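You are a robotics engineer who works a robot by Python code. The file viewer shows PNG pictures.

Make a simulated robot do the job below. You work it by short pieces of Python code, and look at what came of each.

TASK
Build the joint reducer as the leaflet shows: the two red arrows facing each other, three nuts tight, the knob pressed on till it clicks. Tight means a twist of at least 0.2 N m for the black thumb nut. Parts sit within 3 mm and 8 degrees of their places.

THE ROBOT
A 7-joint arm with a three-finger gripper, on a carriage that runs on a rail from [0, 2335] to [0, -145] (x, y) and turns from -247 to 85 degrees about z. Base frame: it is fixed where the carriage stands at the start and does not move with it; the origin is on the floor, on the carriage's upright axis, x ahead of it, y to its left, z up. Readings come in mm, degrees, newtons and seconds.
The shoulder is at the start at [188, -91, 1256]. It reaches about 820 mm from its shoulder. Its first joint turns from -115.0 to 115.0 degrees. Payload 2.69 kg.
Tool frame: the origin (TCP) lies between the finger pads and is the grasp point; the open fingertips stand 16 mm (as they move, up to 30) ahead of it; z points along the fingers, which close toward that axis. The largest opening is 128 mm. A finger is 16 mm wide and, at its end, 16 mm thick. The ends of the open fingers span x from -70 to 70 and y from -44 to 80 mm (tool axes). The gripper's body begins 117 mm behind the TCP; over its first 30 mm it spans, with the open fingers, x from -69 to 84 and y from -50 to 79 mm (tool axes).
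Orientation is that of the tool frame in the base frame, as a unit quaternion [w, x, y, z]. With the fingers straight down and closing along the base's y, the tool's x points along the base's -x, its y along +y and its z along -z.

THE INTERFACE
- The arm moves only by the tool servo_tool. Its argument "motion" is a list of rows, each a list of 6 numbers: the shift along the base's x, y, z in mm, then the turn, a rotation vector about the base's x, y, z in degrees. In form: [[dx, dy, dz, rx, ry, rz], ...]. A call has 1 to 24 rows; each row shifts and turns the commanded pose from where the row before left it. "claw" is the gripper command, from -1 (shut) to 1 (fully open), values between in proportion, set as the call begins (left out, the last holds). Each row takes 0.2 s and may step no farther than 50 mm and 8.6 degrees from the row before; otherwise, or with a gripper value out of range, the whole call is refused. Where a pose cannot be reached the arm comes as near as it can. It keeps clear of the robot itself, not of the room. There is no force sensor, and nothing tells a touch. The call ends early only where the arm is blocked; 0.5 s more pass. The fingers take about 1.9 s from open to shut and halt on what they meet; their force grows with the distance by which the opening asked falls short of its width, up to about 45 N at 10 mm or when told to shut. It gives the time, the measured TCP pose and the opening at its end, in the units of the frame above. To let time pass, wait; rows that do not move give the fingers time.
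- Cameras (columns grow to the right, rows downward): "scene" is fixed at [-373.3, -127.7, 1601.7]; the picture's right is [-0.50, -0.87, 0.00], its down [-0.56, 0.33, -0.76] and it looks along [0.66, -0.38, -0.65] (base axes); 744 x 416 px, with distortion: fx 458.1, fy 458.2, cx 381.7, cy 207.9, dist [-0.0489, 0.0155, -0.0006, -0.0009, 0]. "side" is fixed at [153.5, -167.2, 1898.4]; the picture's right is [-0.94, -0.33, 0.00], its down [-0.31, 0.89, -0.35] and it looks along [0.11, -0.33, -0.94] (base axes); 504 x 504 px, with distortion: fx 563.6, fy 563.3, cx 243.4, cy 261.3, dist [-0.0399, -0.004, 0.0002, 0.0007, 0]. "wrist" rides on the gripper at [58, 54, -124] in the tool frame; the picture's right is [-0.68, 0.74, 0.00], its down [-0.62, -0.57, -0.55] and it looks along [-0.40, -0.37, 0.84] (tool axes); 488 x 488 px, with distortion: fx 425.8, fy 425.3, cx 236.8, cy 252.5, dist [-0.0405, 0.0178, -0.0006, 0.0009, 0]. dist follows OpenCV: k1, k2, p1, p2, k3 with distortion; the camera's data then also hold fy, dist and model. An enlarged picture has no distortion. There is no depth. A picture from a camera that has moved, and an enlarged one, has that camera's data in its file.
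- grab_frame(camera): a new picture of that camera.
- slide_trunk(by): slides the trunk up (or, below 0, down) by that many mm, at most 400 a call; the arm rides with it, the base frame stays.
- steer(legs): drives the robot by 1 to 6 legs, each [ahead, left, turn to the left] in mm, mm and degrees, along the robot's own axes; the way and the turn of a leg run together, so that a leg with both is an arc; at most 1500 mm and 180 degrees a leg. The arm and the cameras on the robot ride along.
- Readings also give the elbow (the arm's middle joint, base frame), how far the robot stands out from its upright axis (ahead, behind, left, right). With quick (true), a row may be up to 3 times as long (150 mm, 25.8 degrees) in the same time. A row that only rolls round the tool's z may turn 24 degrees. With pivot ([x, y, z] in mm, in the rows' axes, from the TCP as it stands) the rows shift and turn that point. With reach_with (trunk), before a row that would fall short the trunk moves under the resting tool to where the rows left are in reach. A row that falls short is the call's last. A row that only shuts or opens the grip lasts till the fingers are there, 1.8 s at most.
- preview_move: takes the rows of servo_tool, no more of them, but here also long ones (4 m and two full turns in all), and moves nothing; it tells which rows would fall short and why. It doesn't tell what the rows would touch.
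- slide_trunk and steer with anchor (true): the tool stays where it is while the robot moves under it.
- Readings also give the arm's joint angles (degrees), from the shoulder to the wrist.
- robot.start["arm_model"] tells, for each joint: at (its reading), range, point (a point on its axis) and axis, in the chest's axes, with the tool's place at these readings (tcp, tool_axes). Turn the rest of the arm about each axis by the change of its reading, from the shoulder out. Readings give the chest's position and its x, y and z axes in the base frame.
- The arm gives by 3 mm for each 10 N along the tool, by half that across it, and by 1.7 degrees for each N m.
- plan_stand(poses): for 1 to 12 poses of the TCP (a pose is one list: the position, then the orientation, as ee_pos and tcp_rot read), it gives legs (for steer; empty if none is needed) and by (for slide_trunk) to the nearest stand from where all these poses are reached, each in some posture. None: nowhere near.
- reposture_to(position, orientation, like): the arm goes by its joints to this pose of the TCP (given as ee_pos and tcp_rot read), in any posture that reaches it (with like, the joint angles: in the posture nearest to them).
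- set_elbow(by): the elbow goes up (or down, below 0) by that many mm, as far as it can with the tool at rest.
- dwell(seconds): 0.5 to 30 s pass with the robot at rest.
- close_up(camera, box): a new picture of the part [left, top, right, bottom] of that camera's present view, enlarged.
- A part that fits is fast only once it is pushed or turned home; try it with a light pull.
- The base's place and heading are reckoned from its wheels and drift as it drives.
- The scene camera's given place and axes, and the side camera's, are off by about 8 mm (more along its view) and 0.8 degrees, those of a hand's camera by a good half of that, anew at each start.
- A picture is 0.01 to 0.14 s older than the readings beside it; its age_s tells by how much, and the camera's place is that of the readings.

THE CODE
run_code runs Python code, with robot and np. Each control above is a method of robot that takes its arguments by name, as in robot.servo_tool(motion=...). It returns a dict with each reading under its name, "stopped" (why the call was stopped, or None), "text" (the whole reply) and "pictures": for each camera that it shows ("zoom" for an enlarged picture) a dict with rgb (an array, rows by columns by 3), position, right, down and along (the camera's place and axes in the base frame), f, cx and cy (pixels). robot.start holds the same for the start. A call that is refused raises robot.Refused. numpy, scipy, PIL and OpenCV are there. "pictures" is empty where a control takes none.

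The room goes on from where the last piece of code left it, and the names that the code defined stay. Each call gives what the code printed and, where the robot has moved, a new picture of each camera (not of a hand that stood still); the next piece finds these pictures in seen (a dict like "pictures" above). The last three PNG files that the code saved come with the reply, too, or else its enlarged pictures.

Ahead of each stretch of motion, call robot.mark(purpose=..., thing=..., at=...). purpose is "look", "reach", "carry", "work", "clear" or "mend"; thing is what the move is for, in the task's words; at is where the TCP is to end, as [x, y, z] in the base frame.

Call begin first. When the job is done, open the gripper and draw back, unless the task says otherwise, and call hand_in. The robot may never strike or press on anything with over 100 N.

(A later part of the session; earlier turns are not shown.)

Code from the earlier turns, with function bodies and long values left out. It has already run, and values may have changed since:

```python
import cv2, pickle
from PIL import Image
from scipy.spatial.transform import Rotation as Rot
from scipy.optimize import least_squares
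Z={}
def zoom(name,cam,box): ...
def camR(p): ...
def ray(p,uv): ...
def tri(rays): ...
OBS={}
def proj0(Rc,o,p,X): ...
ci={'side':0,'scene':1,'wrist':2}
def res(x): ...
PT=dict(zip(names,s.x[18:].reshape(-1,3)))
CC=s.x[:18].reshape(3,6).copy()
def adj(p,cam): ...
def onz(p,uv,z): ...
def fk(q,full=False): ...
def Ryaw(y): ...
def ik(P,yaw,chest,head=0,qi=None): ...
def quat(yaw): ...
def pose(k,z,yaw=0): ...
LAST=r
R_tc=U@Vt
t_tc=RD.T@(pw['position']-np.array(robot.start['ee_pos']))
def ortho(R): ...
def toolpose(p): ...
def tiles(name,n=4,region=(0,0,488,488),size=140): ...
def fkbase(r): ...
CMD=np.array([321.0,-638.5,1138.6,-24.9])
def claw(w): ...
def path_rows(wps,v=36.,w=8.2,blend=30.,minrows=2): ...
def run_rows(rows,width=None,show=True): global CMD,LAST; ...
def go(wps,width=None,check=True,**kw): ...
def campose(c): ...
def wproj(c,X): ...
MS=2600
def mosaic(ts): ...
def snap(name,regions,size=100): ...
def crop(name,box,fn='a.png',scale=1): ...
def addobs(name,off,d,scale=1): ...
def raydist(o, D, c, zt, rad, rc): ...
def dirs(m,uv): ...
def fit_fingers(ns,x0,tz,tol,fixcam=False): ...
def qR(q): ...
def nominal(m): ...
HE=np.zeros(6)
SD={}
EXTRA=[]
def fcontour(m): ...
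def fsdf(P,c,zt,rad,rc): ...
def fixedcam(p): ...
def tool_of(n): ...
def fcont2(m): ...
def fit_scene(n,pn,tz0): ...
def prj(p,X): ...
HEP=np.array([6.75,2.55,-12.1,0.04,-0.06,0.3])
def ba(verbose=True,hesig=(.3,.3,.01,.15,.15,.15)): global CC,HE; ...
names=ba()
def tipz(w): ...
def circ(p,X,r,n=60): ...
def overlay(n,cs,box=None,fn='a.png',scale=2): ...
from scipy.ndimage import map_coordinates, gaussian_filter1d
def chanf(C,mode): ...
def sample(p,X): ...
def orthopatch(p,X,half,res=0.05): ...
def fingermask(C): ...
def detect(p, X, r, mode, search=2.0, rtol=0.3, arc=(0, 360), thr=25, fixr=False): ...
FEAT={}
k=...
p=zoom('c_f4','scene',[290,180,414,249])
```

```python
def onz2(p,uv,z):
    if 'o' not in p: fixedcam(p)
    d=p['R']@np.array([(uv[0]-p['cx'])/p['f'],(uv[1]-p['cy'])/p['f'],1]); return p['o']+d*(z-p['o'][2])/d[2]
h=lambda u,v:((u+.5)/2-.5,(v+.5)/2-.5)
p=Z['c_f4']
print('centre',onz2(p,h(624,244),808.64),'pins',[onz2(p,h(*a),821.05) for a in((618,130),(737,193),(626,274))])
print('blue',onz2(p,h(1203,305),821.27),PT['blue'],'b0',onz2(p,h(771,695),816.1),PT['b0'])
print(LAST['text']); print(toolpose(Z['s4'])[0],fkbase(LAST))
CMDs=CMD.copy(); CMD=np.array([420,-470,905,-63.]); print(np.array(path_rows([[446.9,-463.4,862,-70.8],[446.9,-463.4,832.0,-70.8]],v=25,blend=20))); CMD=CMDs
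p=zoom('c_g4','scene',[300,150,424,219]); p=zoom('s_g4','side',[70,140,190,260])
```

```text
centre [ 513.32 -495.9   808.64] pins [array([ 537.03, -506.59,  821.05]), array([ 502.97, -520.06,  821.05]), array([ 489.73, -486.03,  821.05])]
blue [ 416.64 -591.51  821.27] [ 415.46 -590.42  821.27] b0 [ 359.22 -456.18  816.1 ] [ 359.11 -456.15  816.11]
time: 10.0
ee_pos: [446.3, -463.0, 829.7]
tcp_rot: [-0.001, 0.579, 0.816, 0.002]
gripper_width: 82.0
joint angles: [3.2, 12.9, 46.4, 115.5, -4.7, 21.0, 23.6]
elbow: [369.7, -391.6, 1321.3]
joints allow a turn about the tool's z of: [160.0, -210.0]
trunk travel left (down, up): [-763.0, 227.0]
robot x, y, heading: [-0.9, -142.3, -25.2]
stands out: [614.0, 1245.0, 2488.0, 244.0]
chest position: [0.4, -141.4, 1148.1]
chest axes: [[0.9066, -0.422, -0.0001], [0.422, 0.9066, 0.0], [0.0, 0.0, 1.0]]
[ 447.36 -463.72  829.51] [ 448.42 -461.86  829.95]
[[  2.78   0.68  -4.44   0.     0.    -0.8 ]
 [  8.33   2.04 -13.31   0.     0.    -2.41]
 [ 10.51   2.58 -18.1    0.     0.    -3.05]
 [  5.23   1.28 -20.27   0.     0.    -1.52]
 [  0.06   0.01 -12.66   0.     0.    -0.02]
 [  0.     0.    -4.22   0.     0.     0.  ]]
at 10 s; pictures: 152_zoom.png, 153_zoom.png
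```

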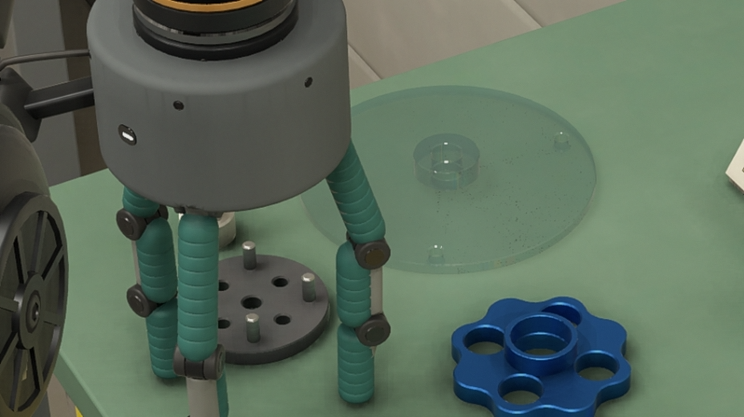

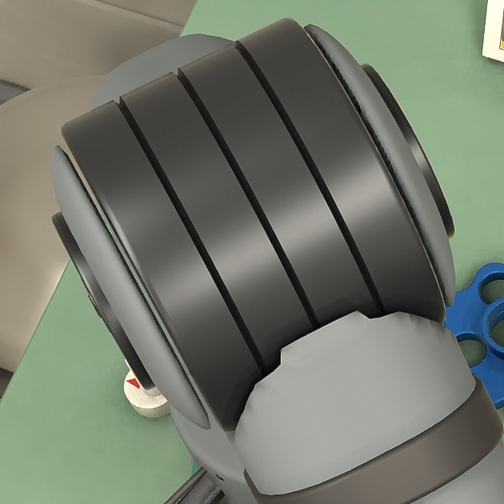

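```python
def hecam(P,Rt): return P+Rt@(t_tc+HE[:3]),Rt@Rot.from_rotvec(np.radians(HE[3:])).as_matrix()@R_tc
def initcam(n):
    m=Z[n]; P,Rt=toolpose(m); P=(P+m['ee'])/2; m['o'],m['R']=hecam(P,Rt); return P,Rt
def nominal(m):
    P,Rt=toolpose(m); return (P+m['ee'])/2,Rt
def inview(m,X,r):
    uv=circ(m,X,r,12); 
    if uv.min()<0 or uv.max()>MS-1: return False
    C=m['rgb'][uv[:,1].astype(int),uv[:,0].astype(int)].astype(float); return fingermask(C).mean()<0.45
def locate(n,keys,minfrac=.55,search=2.0,verbose=True,store=True):
    m=Z[n]; P0,Rt0=initcam(n); y=np.zeros(6)
    for it,se in enumerate((search,0.6)):
        ob={}
        for k in keys:
            r_,md=FEAT[k]
            if not inview(m,PT[k],r_): continue
            d=detect(m,PT[k],r_,md,search=se,rtol=.1)
            if d and d['frac']>=minfrac: ob[k]=prj(m,d['X'])
        if not ob: print('no features'); return P0,Rt0
        X=np.array([PT[k] for k in ob]); uv=np.array(list(ob.values()))
        def cam(y): return hecam(P0+y[:3],Rot.from_rotvec(np.radians(y[3:])).as_matrix()@Rt0)
        def f(y):
            o,Rc=cam(y); return np.r_[((proj0(Rc,o,m,X)-uv)/1.0).ravel(),y/[.6,.6,.6,.07,.07,.07]]
        s=least_squares(f,y,loss='soft_l1',f_scale=1.5); y=s.x; m['o'],m['R']=cam(y)
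    if store: OBS.setdefault(n,{}).update(ob)
    P,Rt=tool_of(n); e=Rot.from_matrix(Rt@Ryaw(m['cmd'][3]).T).as_rotvec(degrees=True)
    if verbose: print(n,'feat',dict(zip(ob,np.linalg.norm(s.fun[:-6].reshape(-1,2),axis=1).round(1).tolist())),'\n  tool',P,'-cmd',P-m['cmd'][:3],'rot',e,'dev from reading',y)
    return P,Rt
PLATE=[k for k in FEAT if k[0]!='k']
CARF=[k for k in FEAT if k[0]=='k']
for n in ('s2','s3'):
    for k in list(OBS[n]):
        if k in FEAT: OBS[n].pop(k)
    for k,(r_,md) in FEAT.items():
        if not inview(Z[n],PT[k],r_): continue
        d=detect(Z[n],PT[k],r_,md,search=1.5,rtol=.1)
        if d and d['frac']>.6: OBS[n][k]=prj(Z[n],d['X'])
EXTRA=[['P%de'%i for i in range(9)],['g0e','g1e'],['scAe','scBe','scCe'],['S0e','S1e','S2e'],['kp%de'%i for i in range(4)]]
names=ba()
for k in names:
    if k[-1]=='e': print(k,PT[k])
locate('s4',PLATE,store=False)
```

```text
s_base 22 rms 0.61 max 1.2 r5 
c_base 23 rms 0.69 max 1.5 S1 
s_car 10 rms 0.85 max 1.8 kp3 
c_car 10 rms 0.91 max 1.3 kp2 
s2 50 rms 0.55 max 2.0 C [ 0.33  0.13 -0.8  -0.    0.02 -0.01]
s3 32 rms 0.53 max 1.9 C [-0.01  0.01  0.54 -0.04 -0.03 -0.01]
s1 7 rms 0.24 max 0.5 S1 [-0.31 -0.15  0.13 -0.    0.03  0.04]
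c_f3 4 rms 1.84 max 3.3 blue 
cost 69.73003271546635 HE [  6.81   2.58 -12.1    0.17  -0.13   0.24] +- [0.3  0.29 0.01 0.08 0.09 0.12]
Ce [ 280.61 -540.4   849.32]
P0e [ 280.6  -494.28  829.46]
P1e [ 251.07 -505.09  829.46]
P2e [ 235.41 -532.32  829.46]
P4e [ 265.03 -583.45  829.46]
P5e [ 296.47 -583.47  829.46]
P6e [ 320.56 -563.2   829.46]
P7e [ 325.96 -532.21  829.46]
P8e [ 310.17 -505.01  829.46]
S0e [ 334.3  -509.07  842.58]
S2e [ 227.14 -509.2   842.58]
blue [ 415.74 -590.6   820.77]
g0e [ 298.24 -547.53  817.33]
g1e [ 263.36 -533.17  817.33]
kp0e [ 470.74 -475.88  819.66]
kp1e [ 435.05 -486.64  819.66]
kp2e [ 424.47 -451.23  819.67]
kp3e [ 459.88 -440.61  819.66]
scAe [ 349.44 -546.24  812.71]
scBe [ 241.2  -596.83  812.71]
scCe [ 251.44 -477.76  812.71]
s4 feat {'scAe': 0.1} 
  tool [ 447.11 -463.52  829.55] -cmd [ 0.21 -0.12 -2.45] rot [0.15 0.01 0.26] dev from reading [ 0.28 -0.16 -0.06  0.   -0.    0.01]
at 10 s; pictures: none, as the robot has not moved
```

```python
robot.mark(purpose='mend',thing='grey carrier disc, found out of place',at=[513,-496,832])
go([[446.9,-463.4,875,-70.8],[513.2,-496,875,-26]],v=25,blend=12)
m=snap('s5',[(60,60,430,420)])
crop('s5',(300,300,2300,2300),'a.png',0.6)
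```

```text
t 12.4 cmd [ 513.2 -496.   875.   -26. ] err [ 0.4 -0.2 -1.3] [0.03 0.11 0.12] w 82.0 q [ 10.   1.  48.  94. -12.  44. -21.] stop None
at 12 s; pictures: scene, wrist, side, a.png
```

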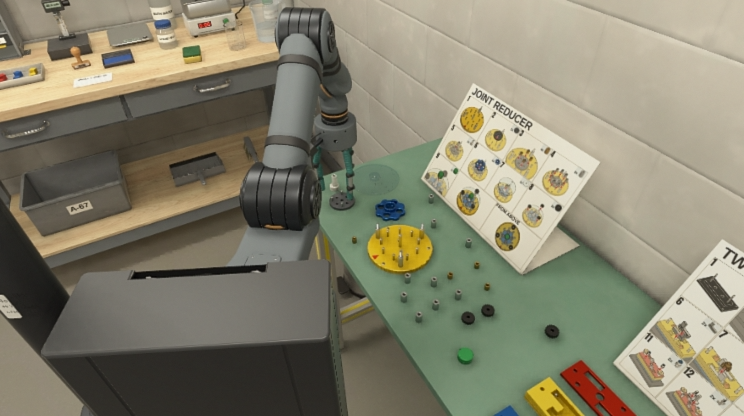

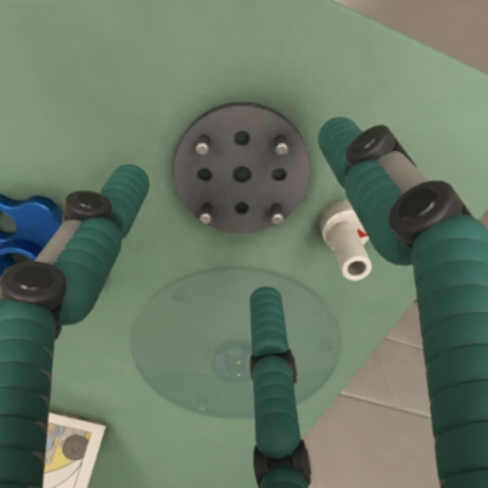

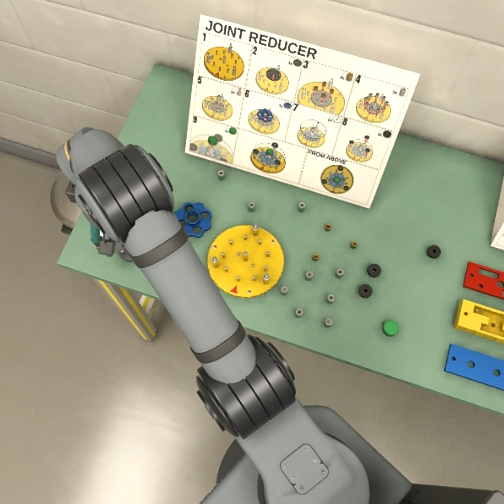

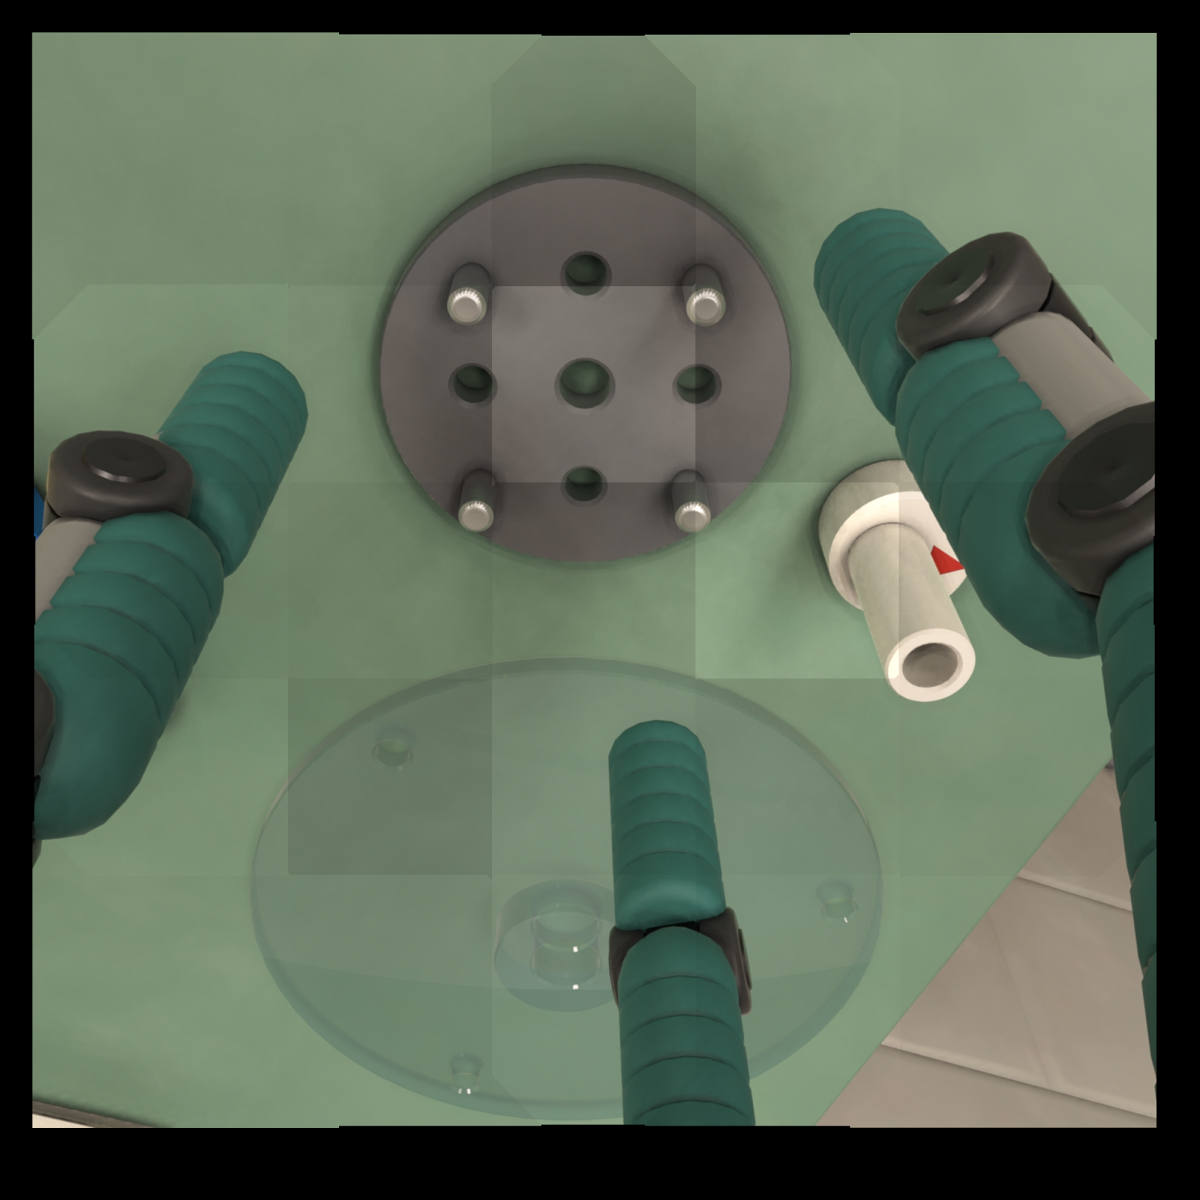

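```python
def Rz(a): return Rot.from_euler('z',a,degrees=True).as_matrix()
def pol(r,a,z=0): return np.array([r*np.cos(np.radians(a)),r*np.sin(np.radians(a)),z])
CARM=[((0,0,0),5.17,'any')]+[(pol(19.05,90*i),4.18,'any') for i in range(4)]+[(pol(26,45+90*i,11.4),3.05,'dark') for i in range(4)]
def fitpart(n,model,X,ang,search=2.0,minfrac=.55,tilt=False,zsig=3.,verbose=True):
    m=Z[n]; y=np.r_[X,ang,0,0].astype(float); z0=y[2]
    def pts(y,L): return y[:3]+np.array(L,float)@(Rot.from_rotvec(np.radians([y[4],y[5],0])).as_matrix()@Rz(y[3])).T
    for se in (search,.6):
        L=[];uv=[]
        for l,r_,md in model:
            Xw=pts(y,l)
            if not inview(m,Xw,r_): continue
            d=detect(m,Xw,r_,md,search=se,rtol=.1)
            if d and d['frac']>=minfrac: L.append(l); uv.append(prj(m,d['X']))
        uv=np.array(uv)
        s=least_squares(lambda y:np.r_[(prj(m,pts(y,L))-uv).ravel(),(y[2]-z0)/zsig,y[4:]*(0.3 if tilt else 100),(y[3]-ang)/100],y,loss='soft_l1',f_scale=1.5); y=s.x
    if verbose: print(n,len(L),'res',np.linalg.norm(s.fun[:-4].reshape(-1,2),axis=1).round(1),'pose',y)
    return y
P,Rt=initcam('s5'); y=fitpart('s5',CARM,[513.3,-495.9,808.64],21.5); print(P,'rel',y[:3]-P,Rt[:,2])
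print(fitpart('s3',CARM,PT['kc'],16.6))
```

```text
s5 9 res [1.4 1.5 0.6 1.7 2.2 1.9 1.8 1.7 2. ] pose [ 513.   -496.25  808.23   21.27    0.      0.  ]
[ 513.54 -495.27  874.31] rel [ -0.54  -0.98 -66.09] [-0.  0. -1.]
s3 8 res [0.7 0.6 0.5 1.1 1.1 1.3 1.4 2. ] pose [ 447.45 -463.27  808.74   16.68    0.      0.  ]
[ 447.45 -463.27  808.74   16.68    0.      0.  ]
at 12 s; pictures: none, as the robot has not moved
```

```python
CARM=[((0,0,0),5.17,'any')]+[(pol(19.0,90*i),4.18,'any') for i in range(4)]+[(pol(26.1,45+90*i,11.0),3.05,'dark') for i in range(4)]
y=fitpart('s5',CARM,[513.0,-496.2,808.64],21.3); print('rel',y[:3]-P)
robot.mark(purpose='reach',thing='grey carrier disc of the joint reducer',at=[513,-497,832])
go([[512.7,-496.9,833.3,-26.0]],v=14)
m=snap('s6',[(130,120,370,330)],size=120)
P,Rt=initcam('s6'); y=fitpart('s6',CARM,[513.0,-496.2,808.64],21.3); print(P,'rel',y[:3]-P)
```

```text
s5 9 res [1.7 1.7 1.5 1.9 2.  3.7 3.6 2.7 3. ] pose [ 513.02 -496.3   808.18   21.27    0.      0.  ]
rel [ -0.52  -1.03 -66.13]
t 13.9 cmd [ 512.7 -496.9  833.3  -26. ] err [-0.6 -0.1 -1. ] [ 0.    0.   -0.02] w 82.0 q [ 10.   1.  54.  94. -10.  38. -20.] stop None
s6 9 res [2.2 1.9 1.7 2.3 2.5 5.8 5.3 4.  4.5] pose [ 512.18 -496.58  808.8    21.22    0.      0.  ]
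[ 512.32 -497.03  832.63] rel [ -0.13   0.45 -23.83]
at 14 s; pictures: scene, wrist, side, 188_zoom.png, 189_zoom.png, 190_zoom.png
```

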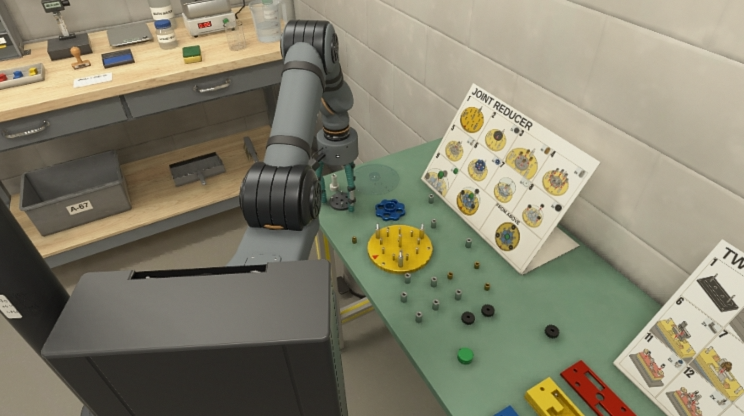

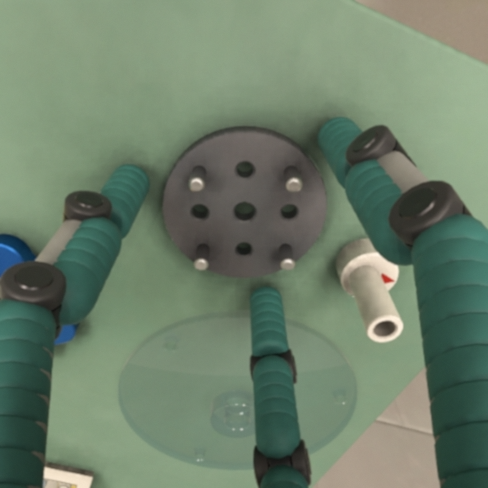

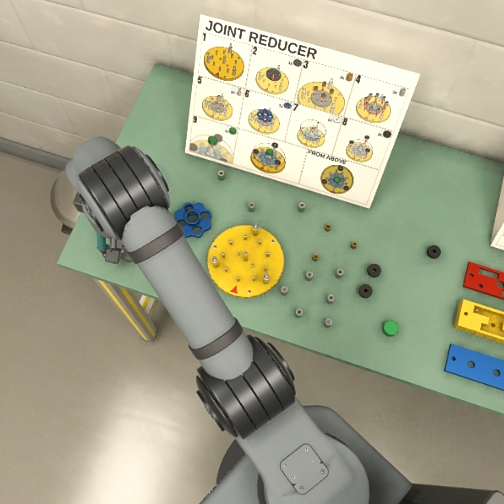

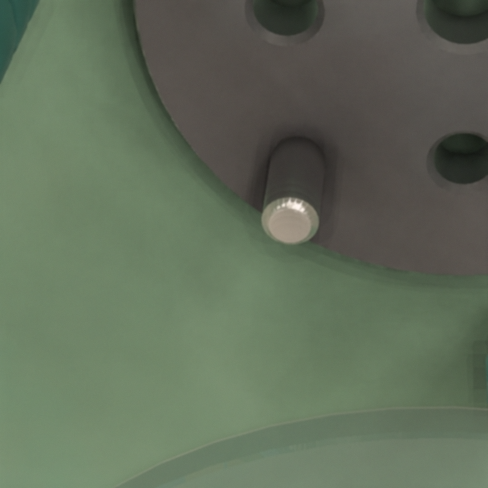

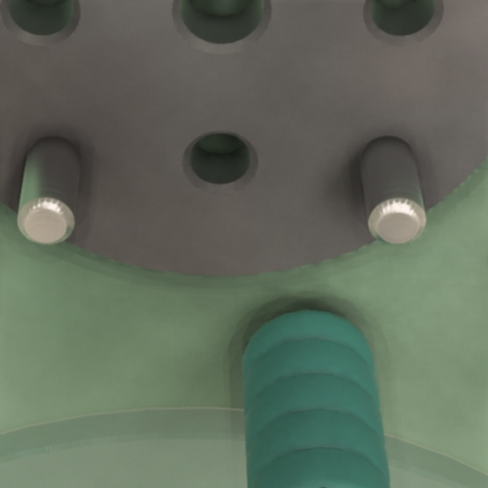

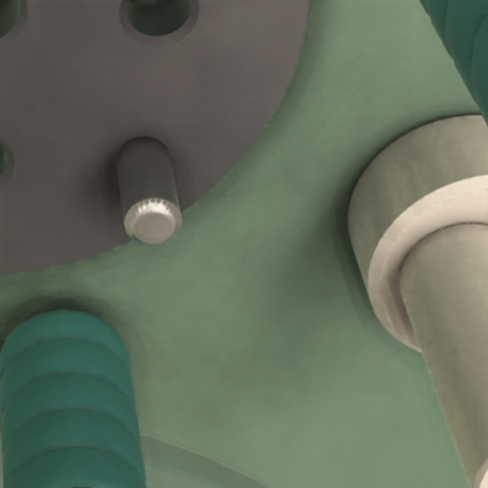

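```python
def grip(w):
    return run_rows([[0.]*6],width=w)
grip(63)
m=snap('s7',[(110,120,440,480)],size=110)
for hh in (11.0,11.5,12,12.5):
    CM=[((0,0,0),5.17,'any')]+[(pol(19.0,90*i),4.18,'any') for i in range(4)]+[(pol(26.0,45+90*i,hh),3.05,'dark') for i in range(4)]
    P,Rt=initcam('s7'); y=fitpart('s7',CM,[512.3,-496.8,808.64],21.3); print(hh,'rel',y[:3]-P)
crop('s7',(600,600,2350,2550),'a.png',0.6)
```

```text
t 14.6 cmd [ 512.7 -496.9  833.3  -26. ] err [-0.7  0.  -0.8] [ 0.14  0.09 -0.02] w 69.1 q [ 10.   1.  54.  94. -10.  38. -20.] stop None
s7 9 res [2.1 2.2 1.3 2.6 2.9 5.  4.8 4.2 3.6] pose [ 512.09 -496.85  809.08   21.34    0.      0.  ]
11.0 rel [ -0.09   0.11 -23.72]
s7 9 res [1.4 1.4 1.  1.8 1.9 2.6 2.5 2.1 1.5] pose [ 512.14 -496.97  808.72   21.33    0.      0.  ]
11.5 rel [ -0.04  -0.   -24.07]
s7 9 res [0.3 0.3 0.3 0.5 0.4 0.9 0.7 0.4 0.3] pose [ 512.19 -497.08  808.29   21.34    0.      0.  ]
12 rel [  0.01  -0.11 -24.51]
s7 9 res [1.  1.3 0.6 0.8 1.2 0.8 1.  1.2 1.8] pose [ 512.22 -497.16  807.9    21.33   -0.     -0.  ]
12.5 rel [  0.04  -0.19 -24.89]
at 15 s; pictures: scene, wrist, side, a.png
```

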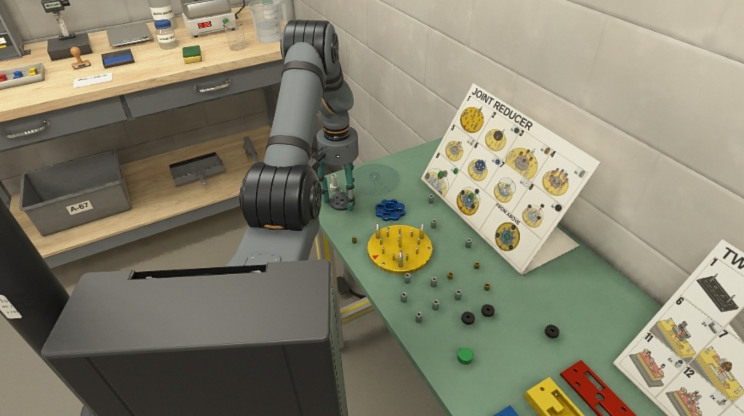

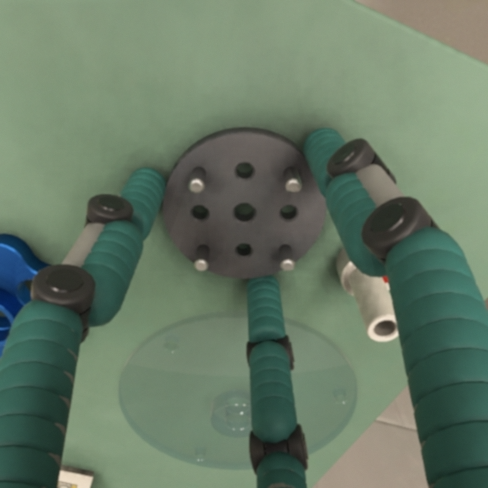

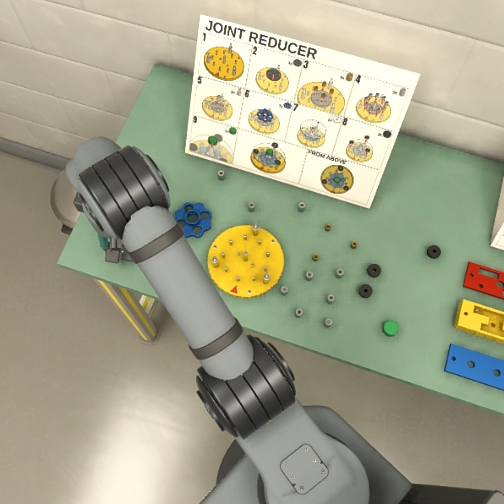

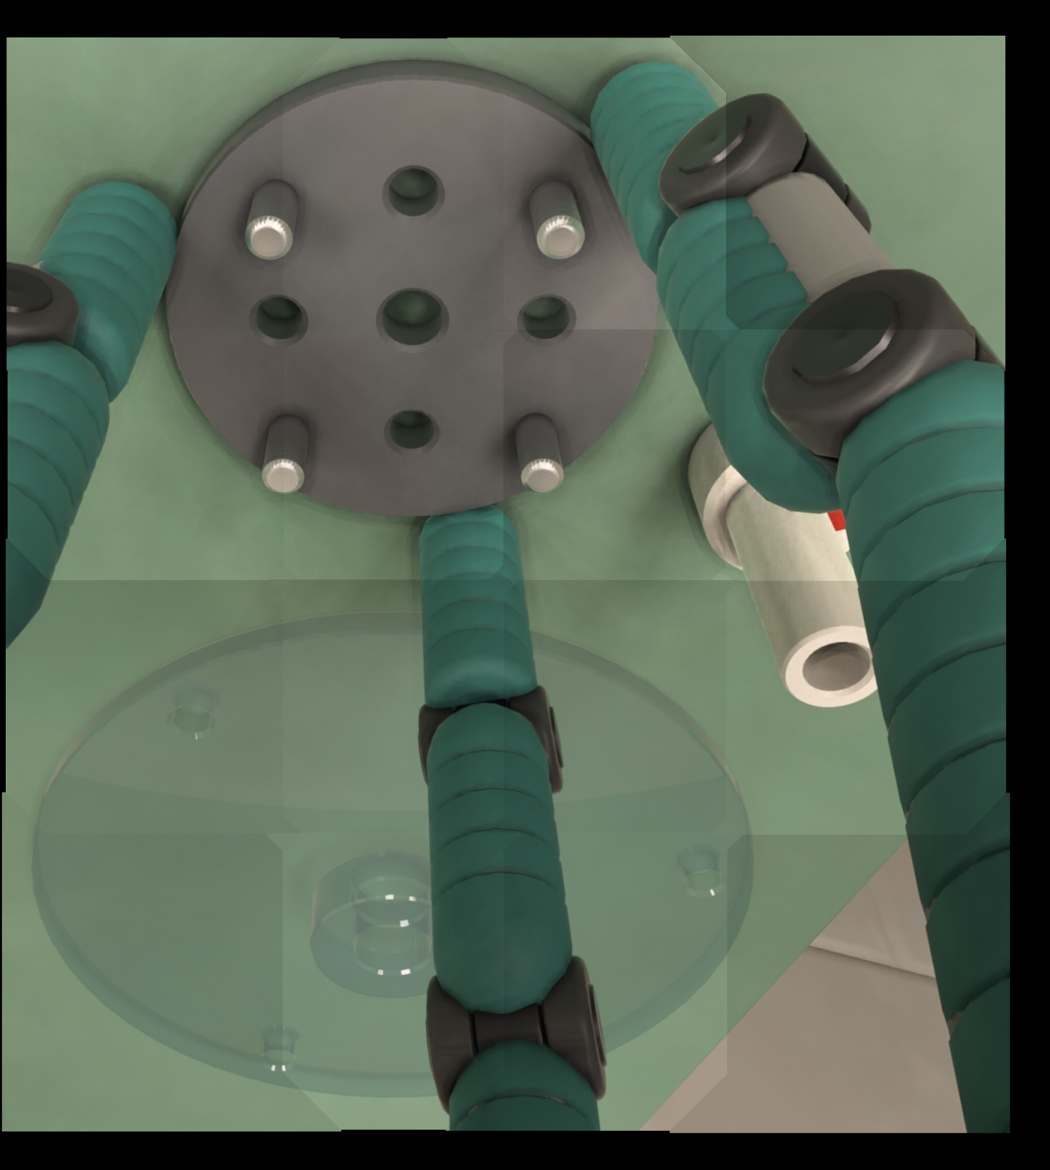

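```python
CARM=[((0,0,0),5.17,'any')]+[(pol(19.0,90*i),4.18,'any') for i in range(4)]+[(pol(26.0,45+90*i,12.1),3.05,'dark') for i in range(4)]
for n in ('s2','s3'):
    for i in range(4): OBS[n].pop('kp%de'%i,None)
robot.mark(purpose='carry',thing='grey carrier disc onto the centre post',at=[280.7,-540.3,844])
go([[512.7,-496.9,912,-26],[280.6,-540.3,912,20.2],[280.6,-540.3,889,20.2]],v=34,blend=[35,20])
m=snap('s8',[(20,20,470,420)],size=110)
P,Rt=locate('s8',PLATE)
y=fitpart('s8',CARM,P-[0,0,24.5],67.5,tilt=True); print('rel',y[:3]-P)
crop('s8',(100,100,2500,2300),'a.png',0.5)
```

```text
t 17.5 cmd [ 280.6 -540.3  889.    20.2] err [1.6 0.2 0. ] [-0.13  0.09 -0.16] w 69.1 q [ 35.  -2.  30. 132.  -5.  21. -83.] stop None
s8 feat {'P1e': 0.4, 'P2e': 0.8, 'P3e': 0.7, 'scBe': 0.4, 'scCe': 1.4, 'S2e': 3.2} 
  tool [ 280.98 -540.37  889.25] -cmd [ 0.38 -0.07  0.25] rot [-0.1   0.07 -0.1 ] dev from reading [-0.93 -0.31 -0.22 -0.05  0.07  0.  ]
s8 8 res [0.2 0.1 0.2 0.2 0.5 0.3 0.3 0.9] pose [ 281.08 -540.52  864.63   67.38    0.03    0.08]
rel [  0.1   -0.16 -24.62]
at 18 s; pictures: scene, wrist, side, a.png
```

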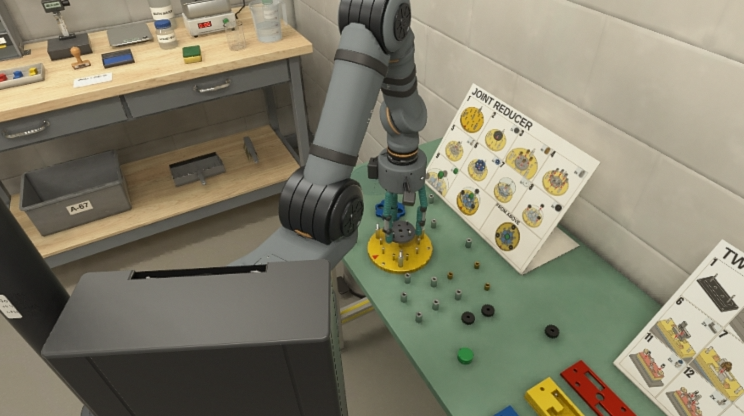

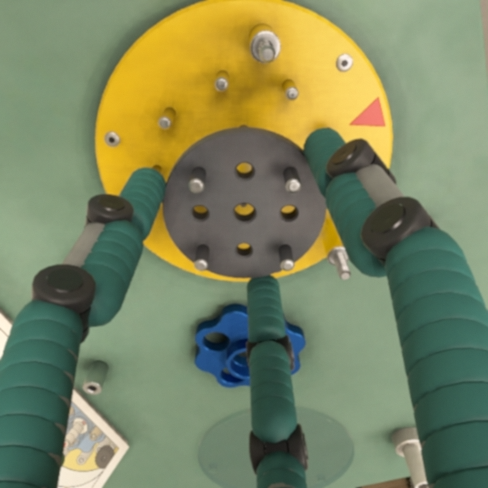

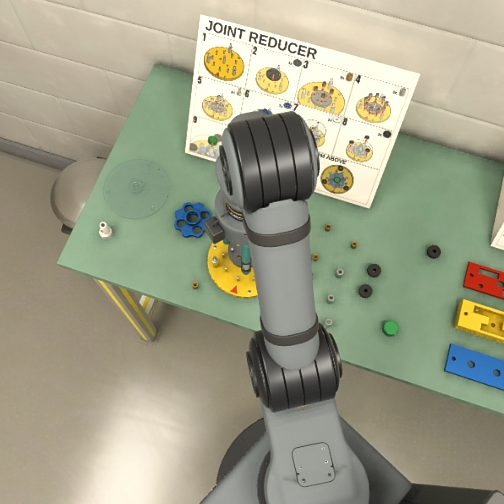

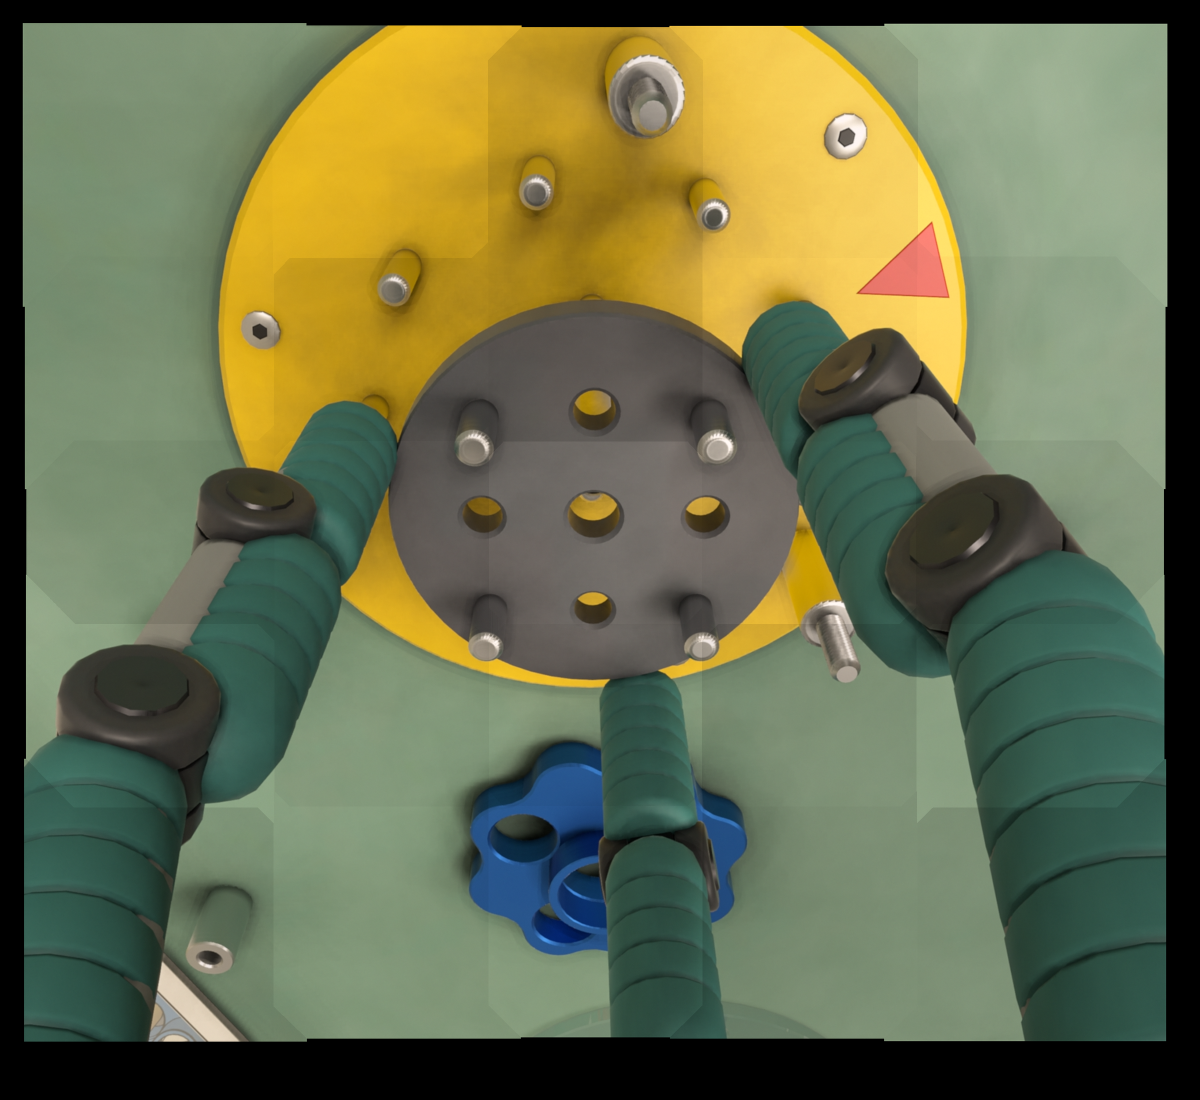

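```python
names=ba(verbose=False)
ring=np.array([PT['P%de'%i] for i in range(9)]); print(ring.mean(0),np.linalg.norm(ring[:,:2]-ring.mean(0)[:2],axis=1),PT['Ce'],PT['g0e'],PT['g1e'],tool_of('s8')[0])
go([[280.25,-540.1,875,20.4]],v=8)
m=snap('s9',[(60,20,420,300)],size=120)
P,Rt=locate('s9',PLATE)
y=fitpart('s9',CARM,P-[0,0,24.5],67.5,tilt=True); print('rel',y[:3]-P)
crop('s9',(600,600,1900,1600),'a.png',0.8)
```

```text
cost 70.2776504833613 HE [  6.86   2.71 -12.1    0.13  -0.13   0.26] +- [0.28 0.29 0.01 0.06 0.07 0.1 ]
[ 281.14 -539.76  830.  ] [45.89 45.88 45.85 45.85 45.84 45.91 45.91 45.88 45.86] [ 280.92 -540.17  849.17] [ 298.66 -547.01  817.91] [ 263.85 -532.66  817.91] [ 281.63 -540.15  889.43]
t 18.4 cmd [ 280.25 -540.1   875.     20.4 ] err [ 1.45  0.5  -0.8 ] [ 0.    0.   -0.36] w 69.1 q [ 35.  -2.  33. 132.  -4.  17. -82.] stop None
s9 feat {'P1e': 2.0, 'P2e': 0.3, 'P3e': 0.2, 'P5e': 0.7, 'g0e': 14.8, 'Ce': 8.6, 'scBe': 0.4, 'scCe': 0.1, 'S2e': 0.7} 
  tool [ 281.55 -539.98  875.05] -cmd [1.3  0.12 0.05] rot [-0.13 -0.03 -0.37] dev from reading [ 0.3  -0.47  0.3  -0.   -0.08 -0.11]
s9 7 res [0.3 0.2 0.1 0.5 0.4 0.3 0.9] pose [ 281.53 -539.97  850.4    67.28    0.03    0.08]
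rel [ -0.02   0.01 -24.65]
at 18 s; pictures: scene, wrist, side, a.png
```

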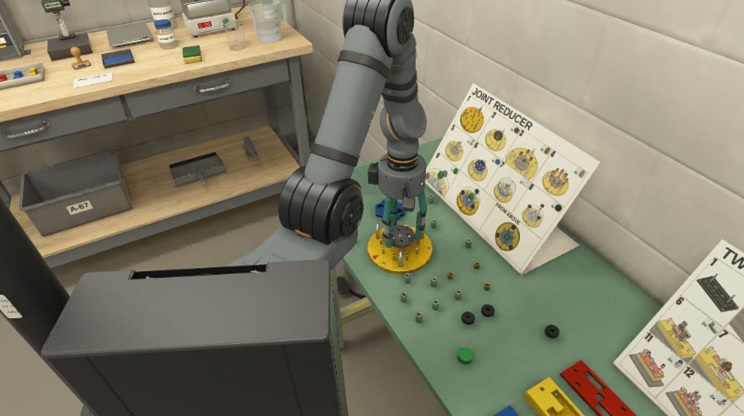

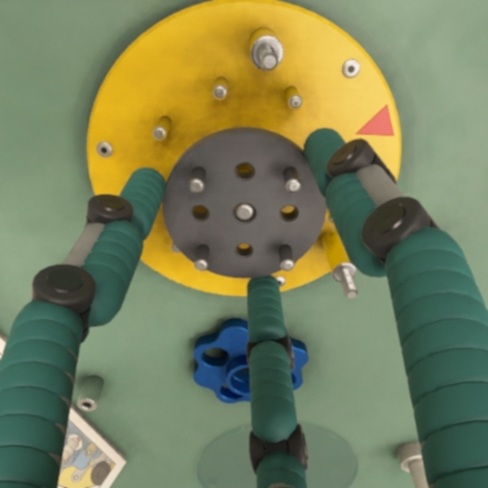

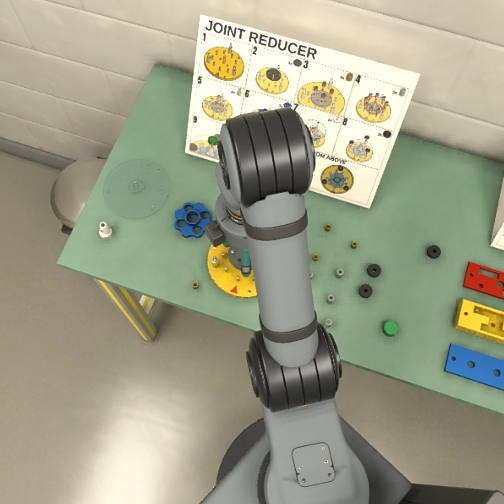

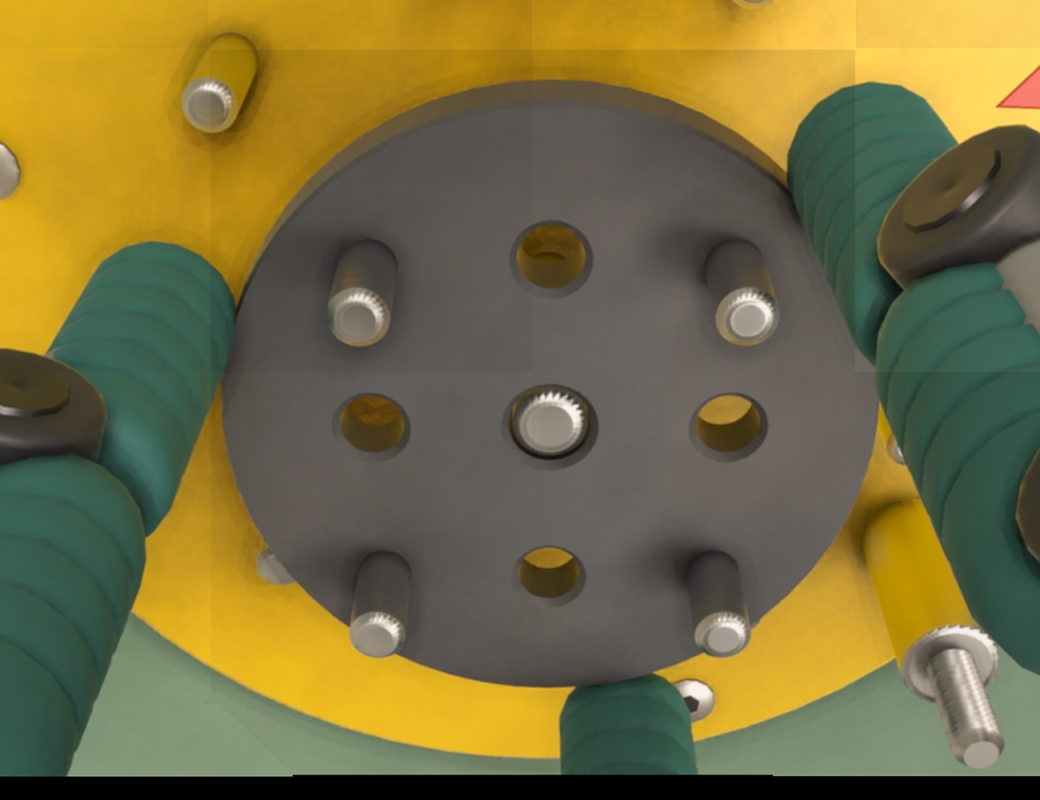

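```python
for k in ('g0e','Ce'): OBS['s9'].pop(k,None)
print(PT['scAe'],PT['at'])
go([[279.9,-540.0,844.6,20.7]],v=9)
m=snap('s10',[(60,20,420,340)],size=120)
RINGF=[k for k in PLATE if k[0] not in 'gC']
P,Rt=locate('s10',RINGF)
y=fitpart('s10',CARM,P-[0,0,24.5],67.5,tilt=True); print('rel',y[:3]-P)
crop('s10',(600,600,1900,1600),'a.png',0.8)
```

```text
[ 349.77 -545.74  813.34] [ 281.17 -482.77  813.04]
t 19.8 cmd [ 279.9 -540.   844.6   20.7] err [ 0.3 -0.8 -0.8] [ 0.09  0.13 -0.08] w 69.1 q [ 35.  -1.  39. 132.  -3.  10. -81.] stop None
s10 feat {'P1e': 1.3, 'P2e': 0.5, 'P3e': 0.4, 'P5e': 0.6, 'P6e': 0.7, 'P7e': 0.6, 'scBe': 0.4, 'scCe': 0.6, 'S2e': 0.8} 
  tool [ 281.55 -540.17  845.09] -cmd [ 1.65 -0.17  0.49] rot [-0.03  0.03 -0.13] dev from reading [ 0.87  0.02  0.96 -0.07 -0.07 -0.04]
s10 9 res [0.6 0.8 0.3 0.4 4.5 0.4 0.4 0.3 0.2] pose [ 281.45 -540.07  820.7    67.91    0.23   -0.02]
rel [ -0.09   0.1  -24.38]
at 20 s; pictures: scene, wrist, side, a.png
```

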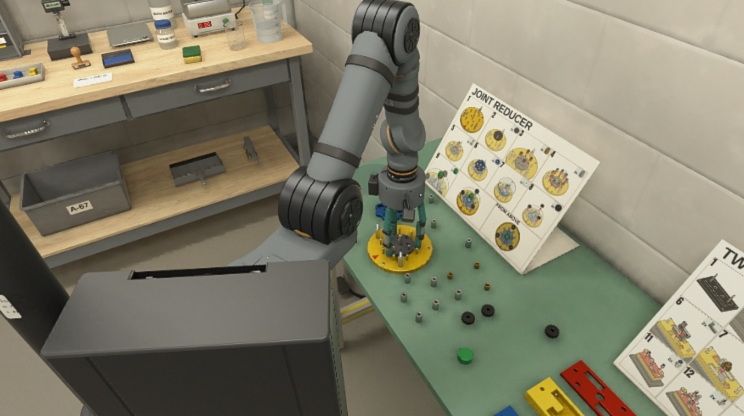

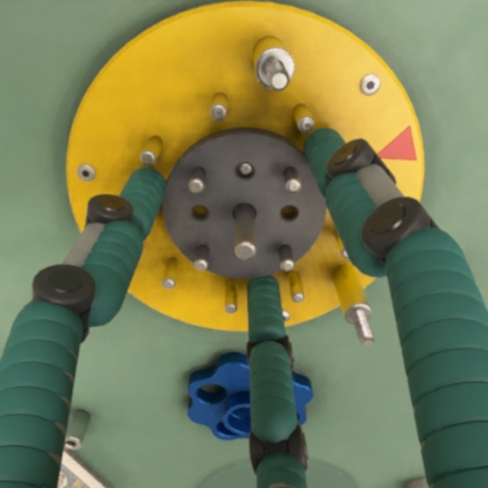

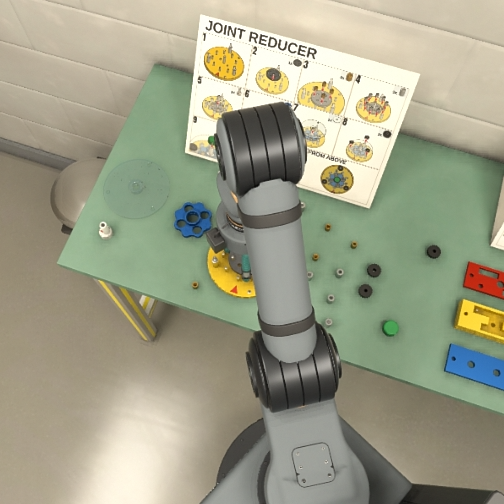

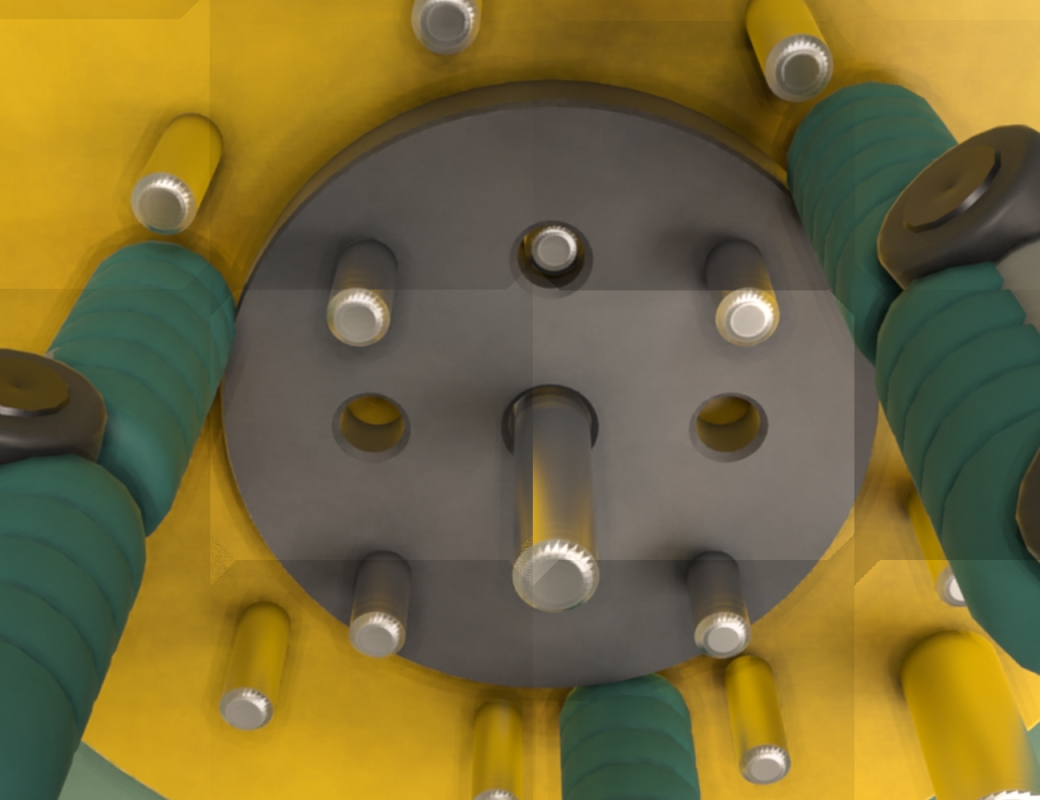

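```python
names=ba(verbose=False)
ring=np.array([PT['P%de'%i] for i in range(9)]); C0_=ring.mean(0); print(C0_,np.linalg.norm(ring[:,:2]-C0_[:2],axis=1),np.degrees(np.arctan2(*(ring-C0_)[:,1::-1].T))%40)
for k in ('b0','r1','r0','scAe','S0e','S0','C','kc','at'): print(k,PT[k])
for n,k,rr,md in (('s2','b0',6,'nyel'),('s2','b0',4,'yel'),('s1','r1',7,'dark'),('s1','r0',7,'dark'),('s3','r1',7,'dark'),('s1','r1',3.8,'any')):
    d=detect(Z[n],PT[k],rr,md,search=1.5,rtol=1.0,thr=10); print(n,k,None if d is None else (d['X']-PT[k],round(d['r'],2),d['frac']))
p=zoom('c_l1','scene',[385,255,509,324]); p=zoom('c_l2','scene',[385,300,509,369]); p=zoom('c_l3','scene',[410,185,534,254])
```

```text
cost 80.8175171623088 HE [  6.95   2.7  -12.1    0.16  -0.12   0.28] +- [0.28 0.28 0.01 0.05 0.05 0.09]
[ 280.73 -539.88  829.31] [45.97 45.96 45.93 45.94 45.93 45.98 45.96 45.98 45.95] [10.08 10.1  10.05 10.1  10.02 10.04 10.05 10.09 10.06]
b0 [ 359.37 -455.75  815.62]
r1 [ 308.37 -656.45  821.72]
r0 [ 394.38 -706.73  821.72]
scAe [ 349.47 -545.85  812.61]
S0e [ 334.34 -508.87  841.93]
S0 [ 334.33 -508.91  858.94]
C [ 280.96 -540.27  849.82]
kc [ 447.54 -463.01  808.29]
at [ 280.75 -482.78  812.34]
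s2 b0 (array([-0.07, -0.07,  0.  ]), np.float64(5.91), 1.0)
s2 b0 (array([-0.14, -0.1 ,  0.  ]), np.float64(3.02), 0.6666666666666666)
s1 r1 (array([-0.04, -0.13,  0.  ]), np.float64(6.68), 0.9791666666666666)
s1 r0 (array([ 0.11, -0.11,  0.  ]), np.float64(6.81), 0.625)
s3 r1 (array([-0.25,  0.1 ,  0.  ]), np.float64(7.2), 0.6041666666666666)
s1 r1 (array([-0.25,  0.19,  0.  ]), np.float64(3.47), 0.4583333333333333)
at 20 s; pictures: 277_zoom.png, 278_zoom.png, 279_zoom.png
```

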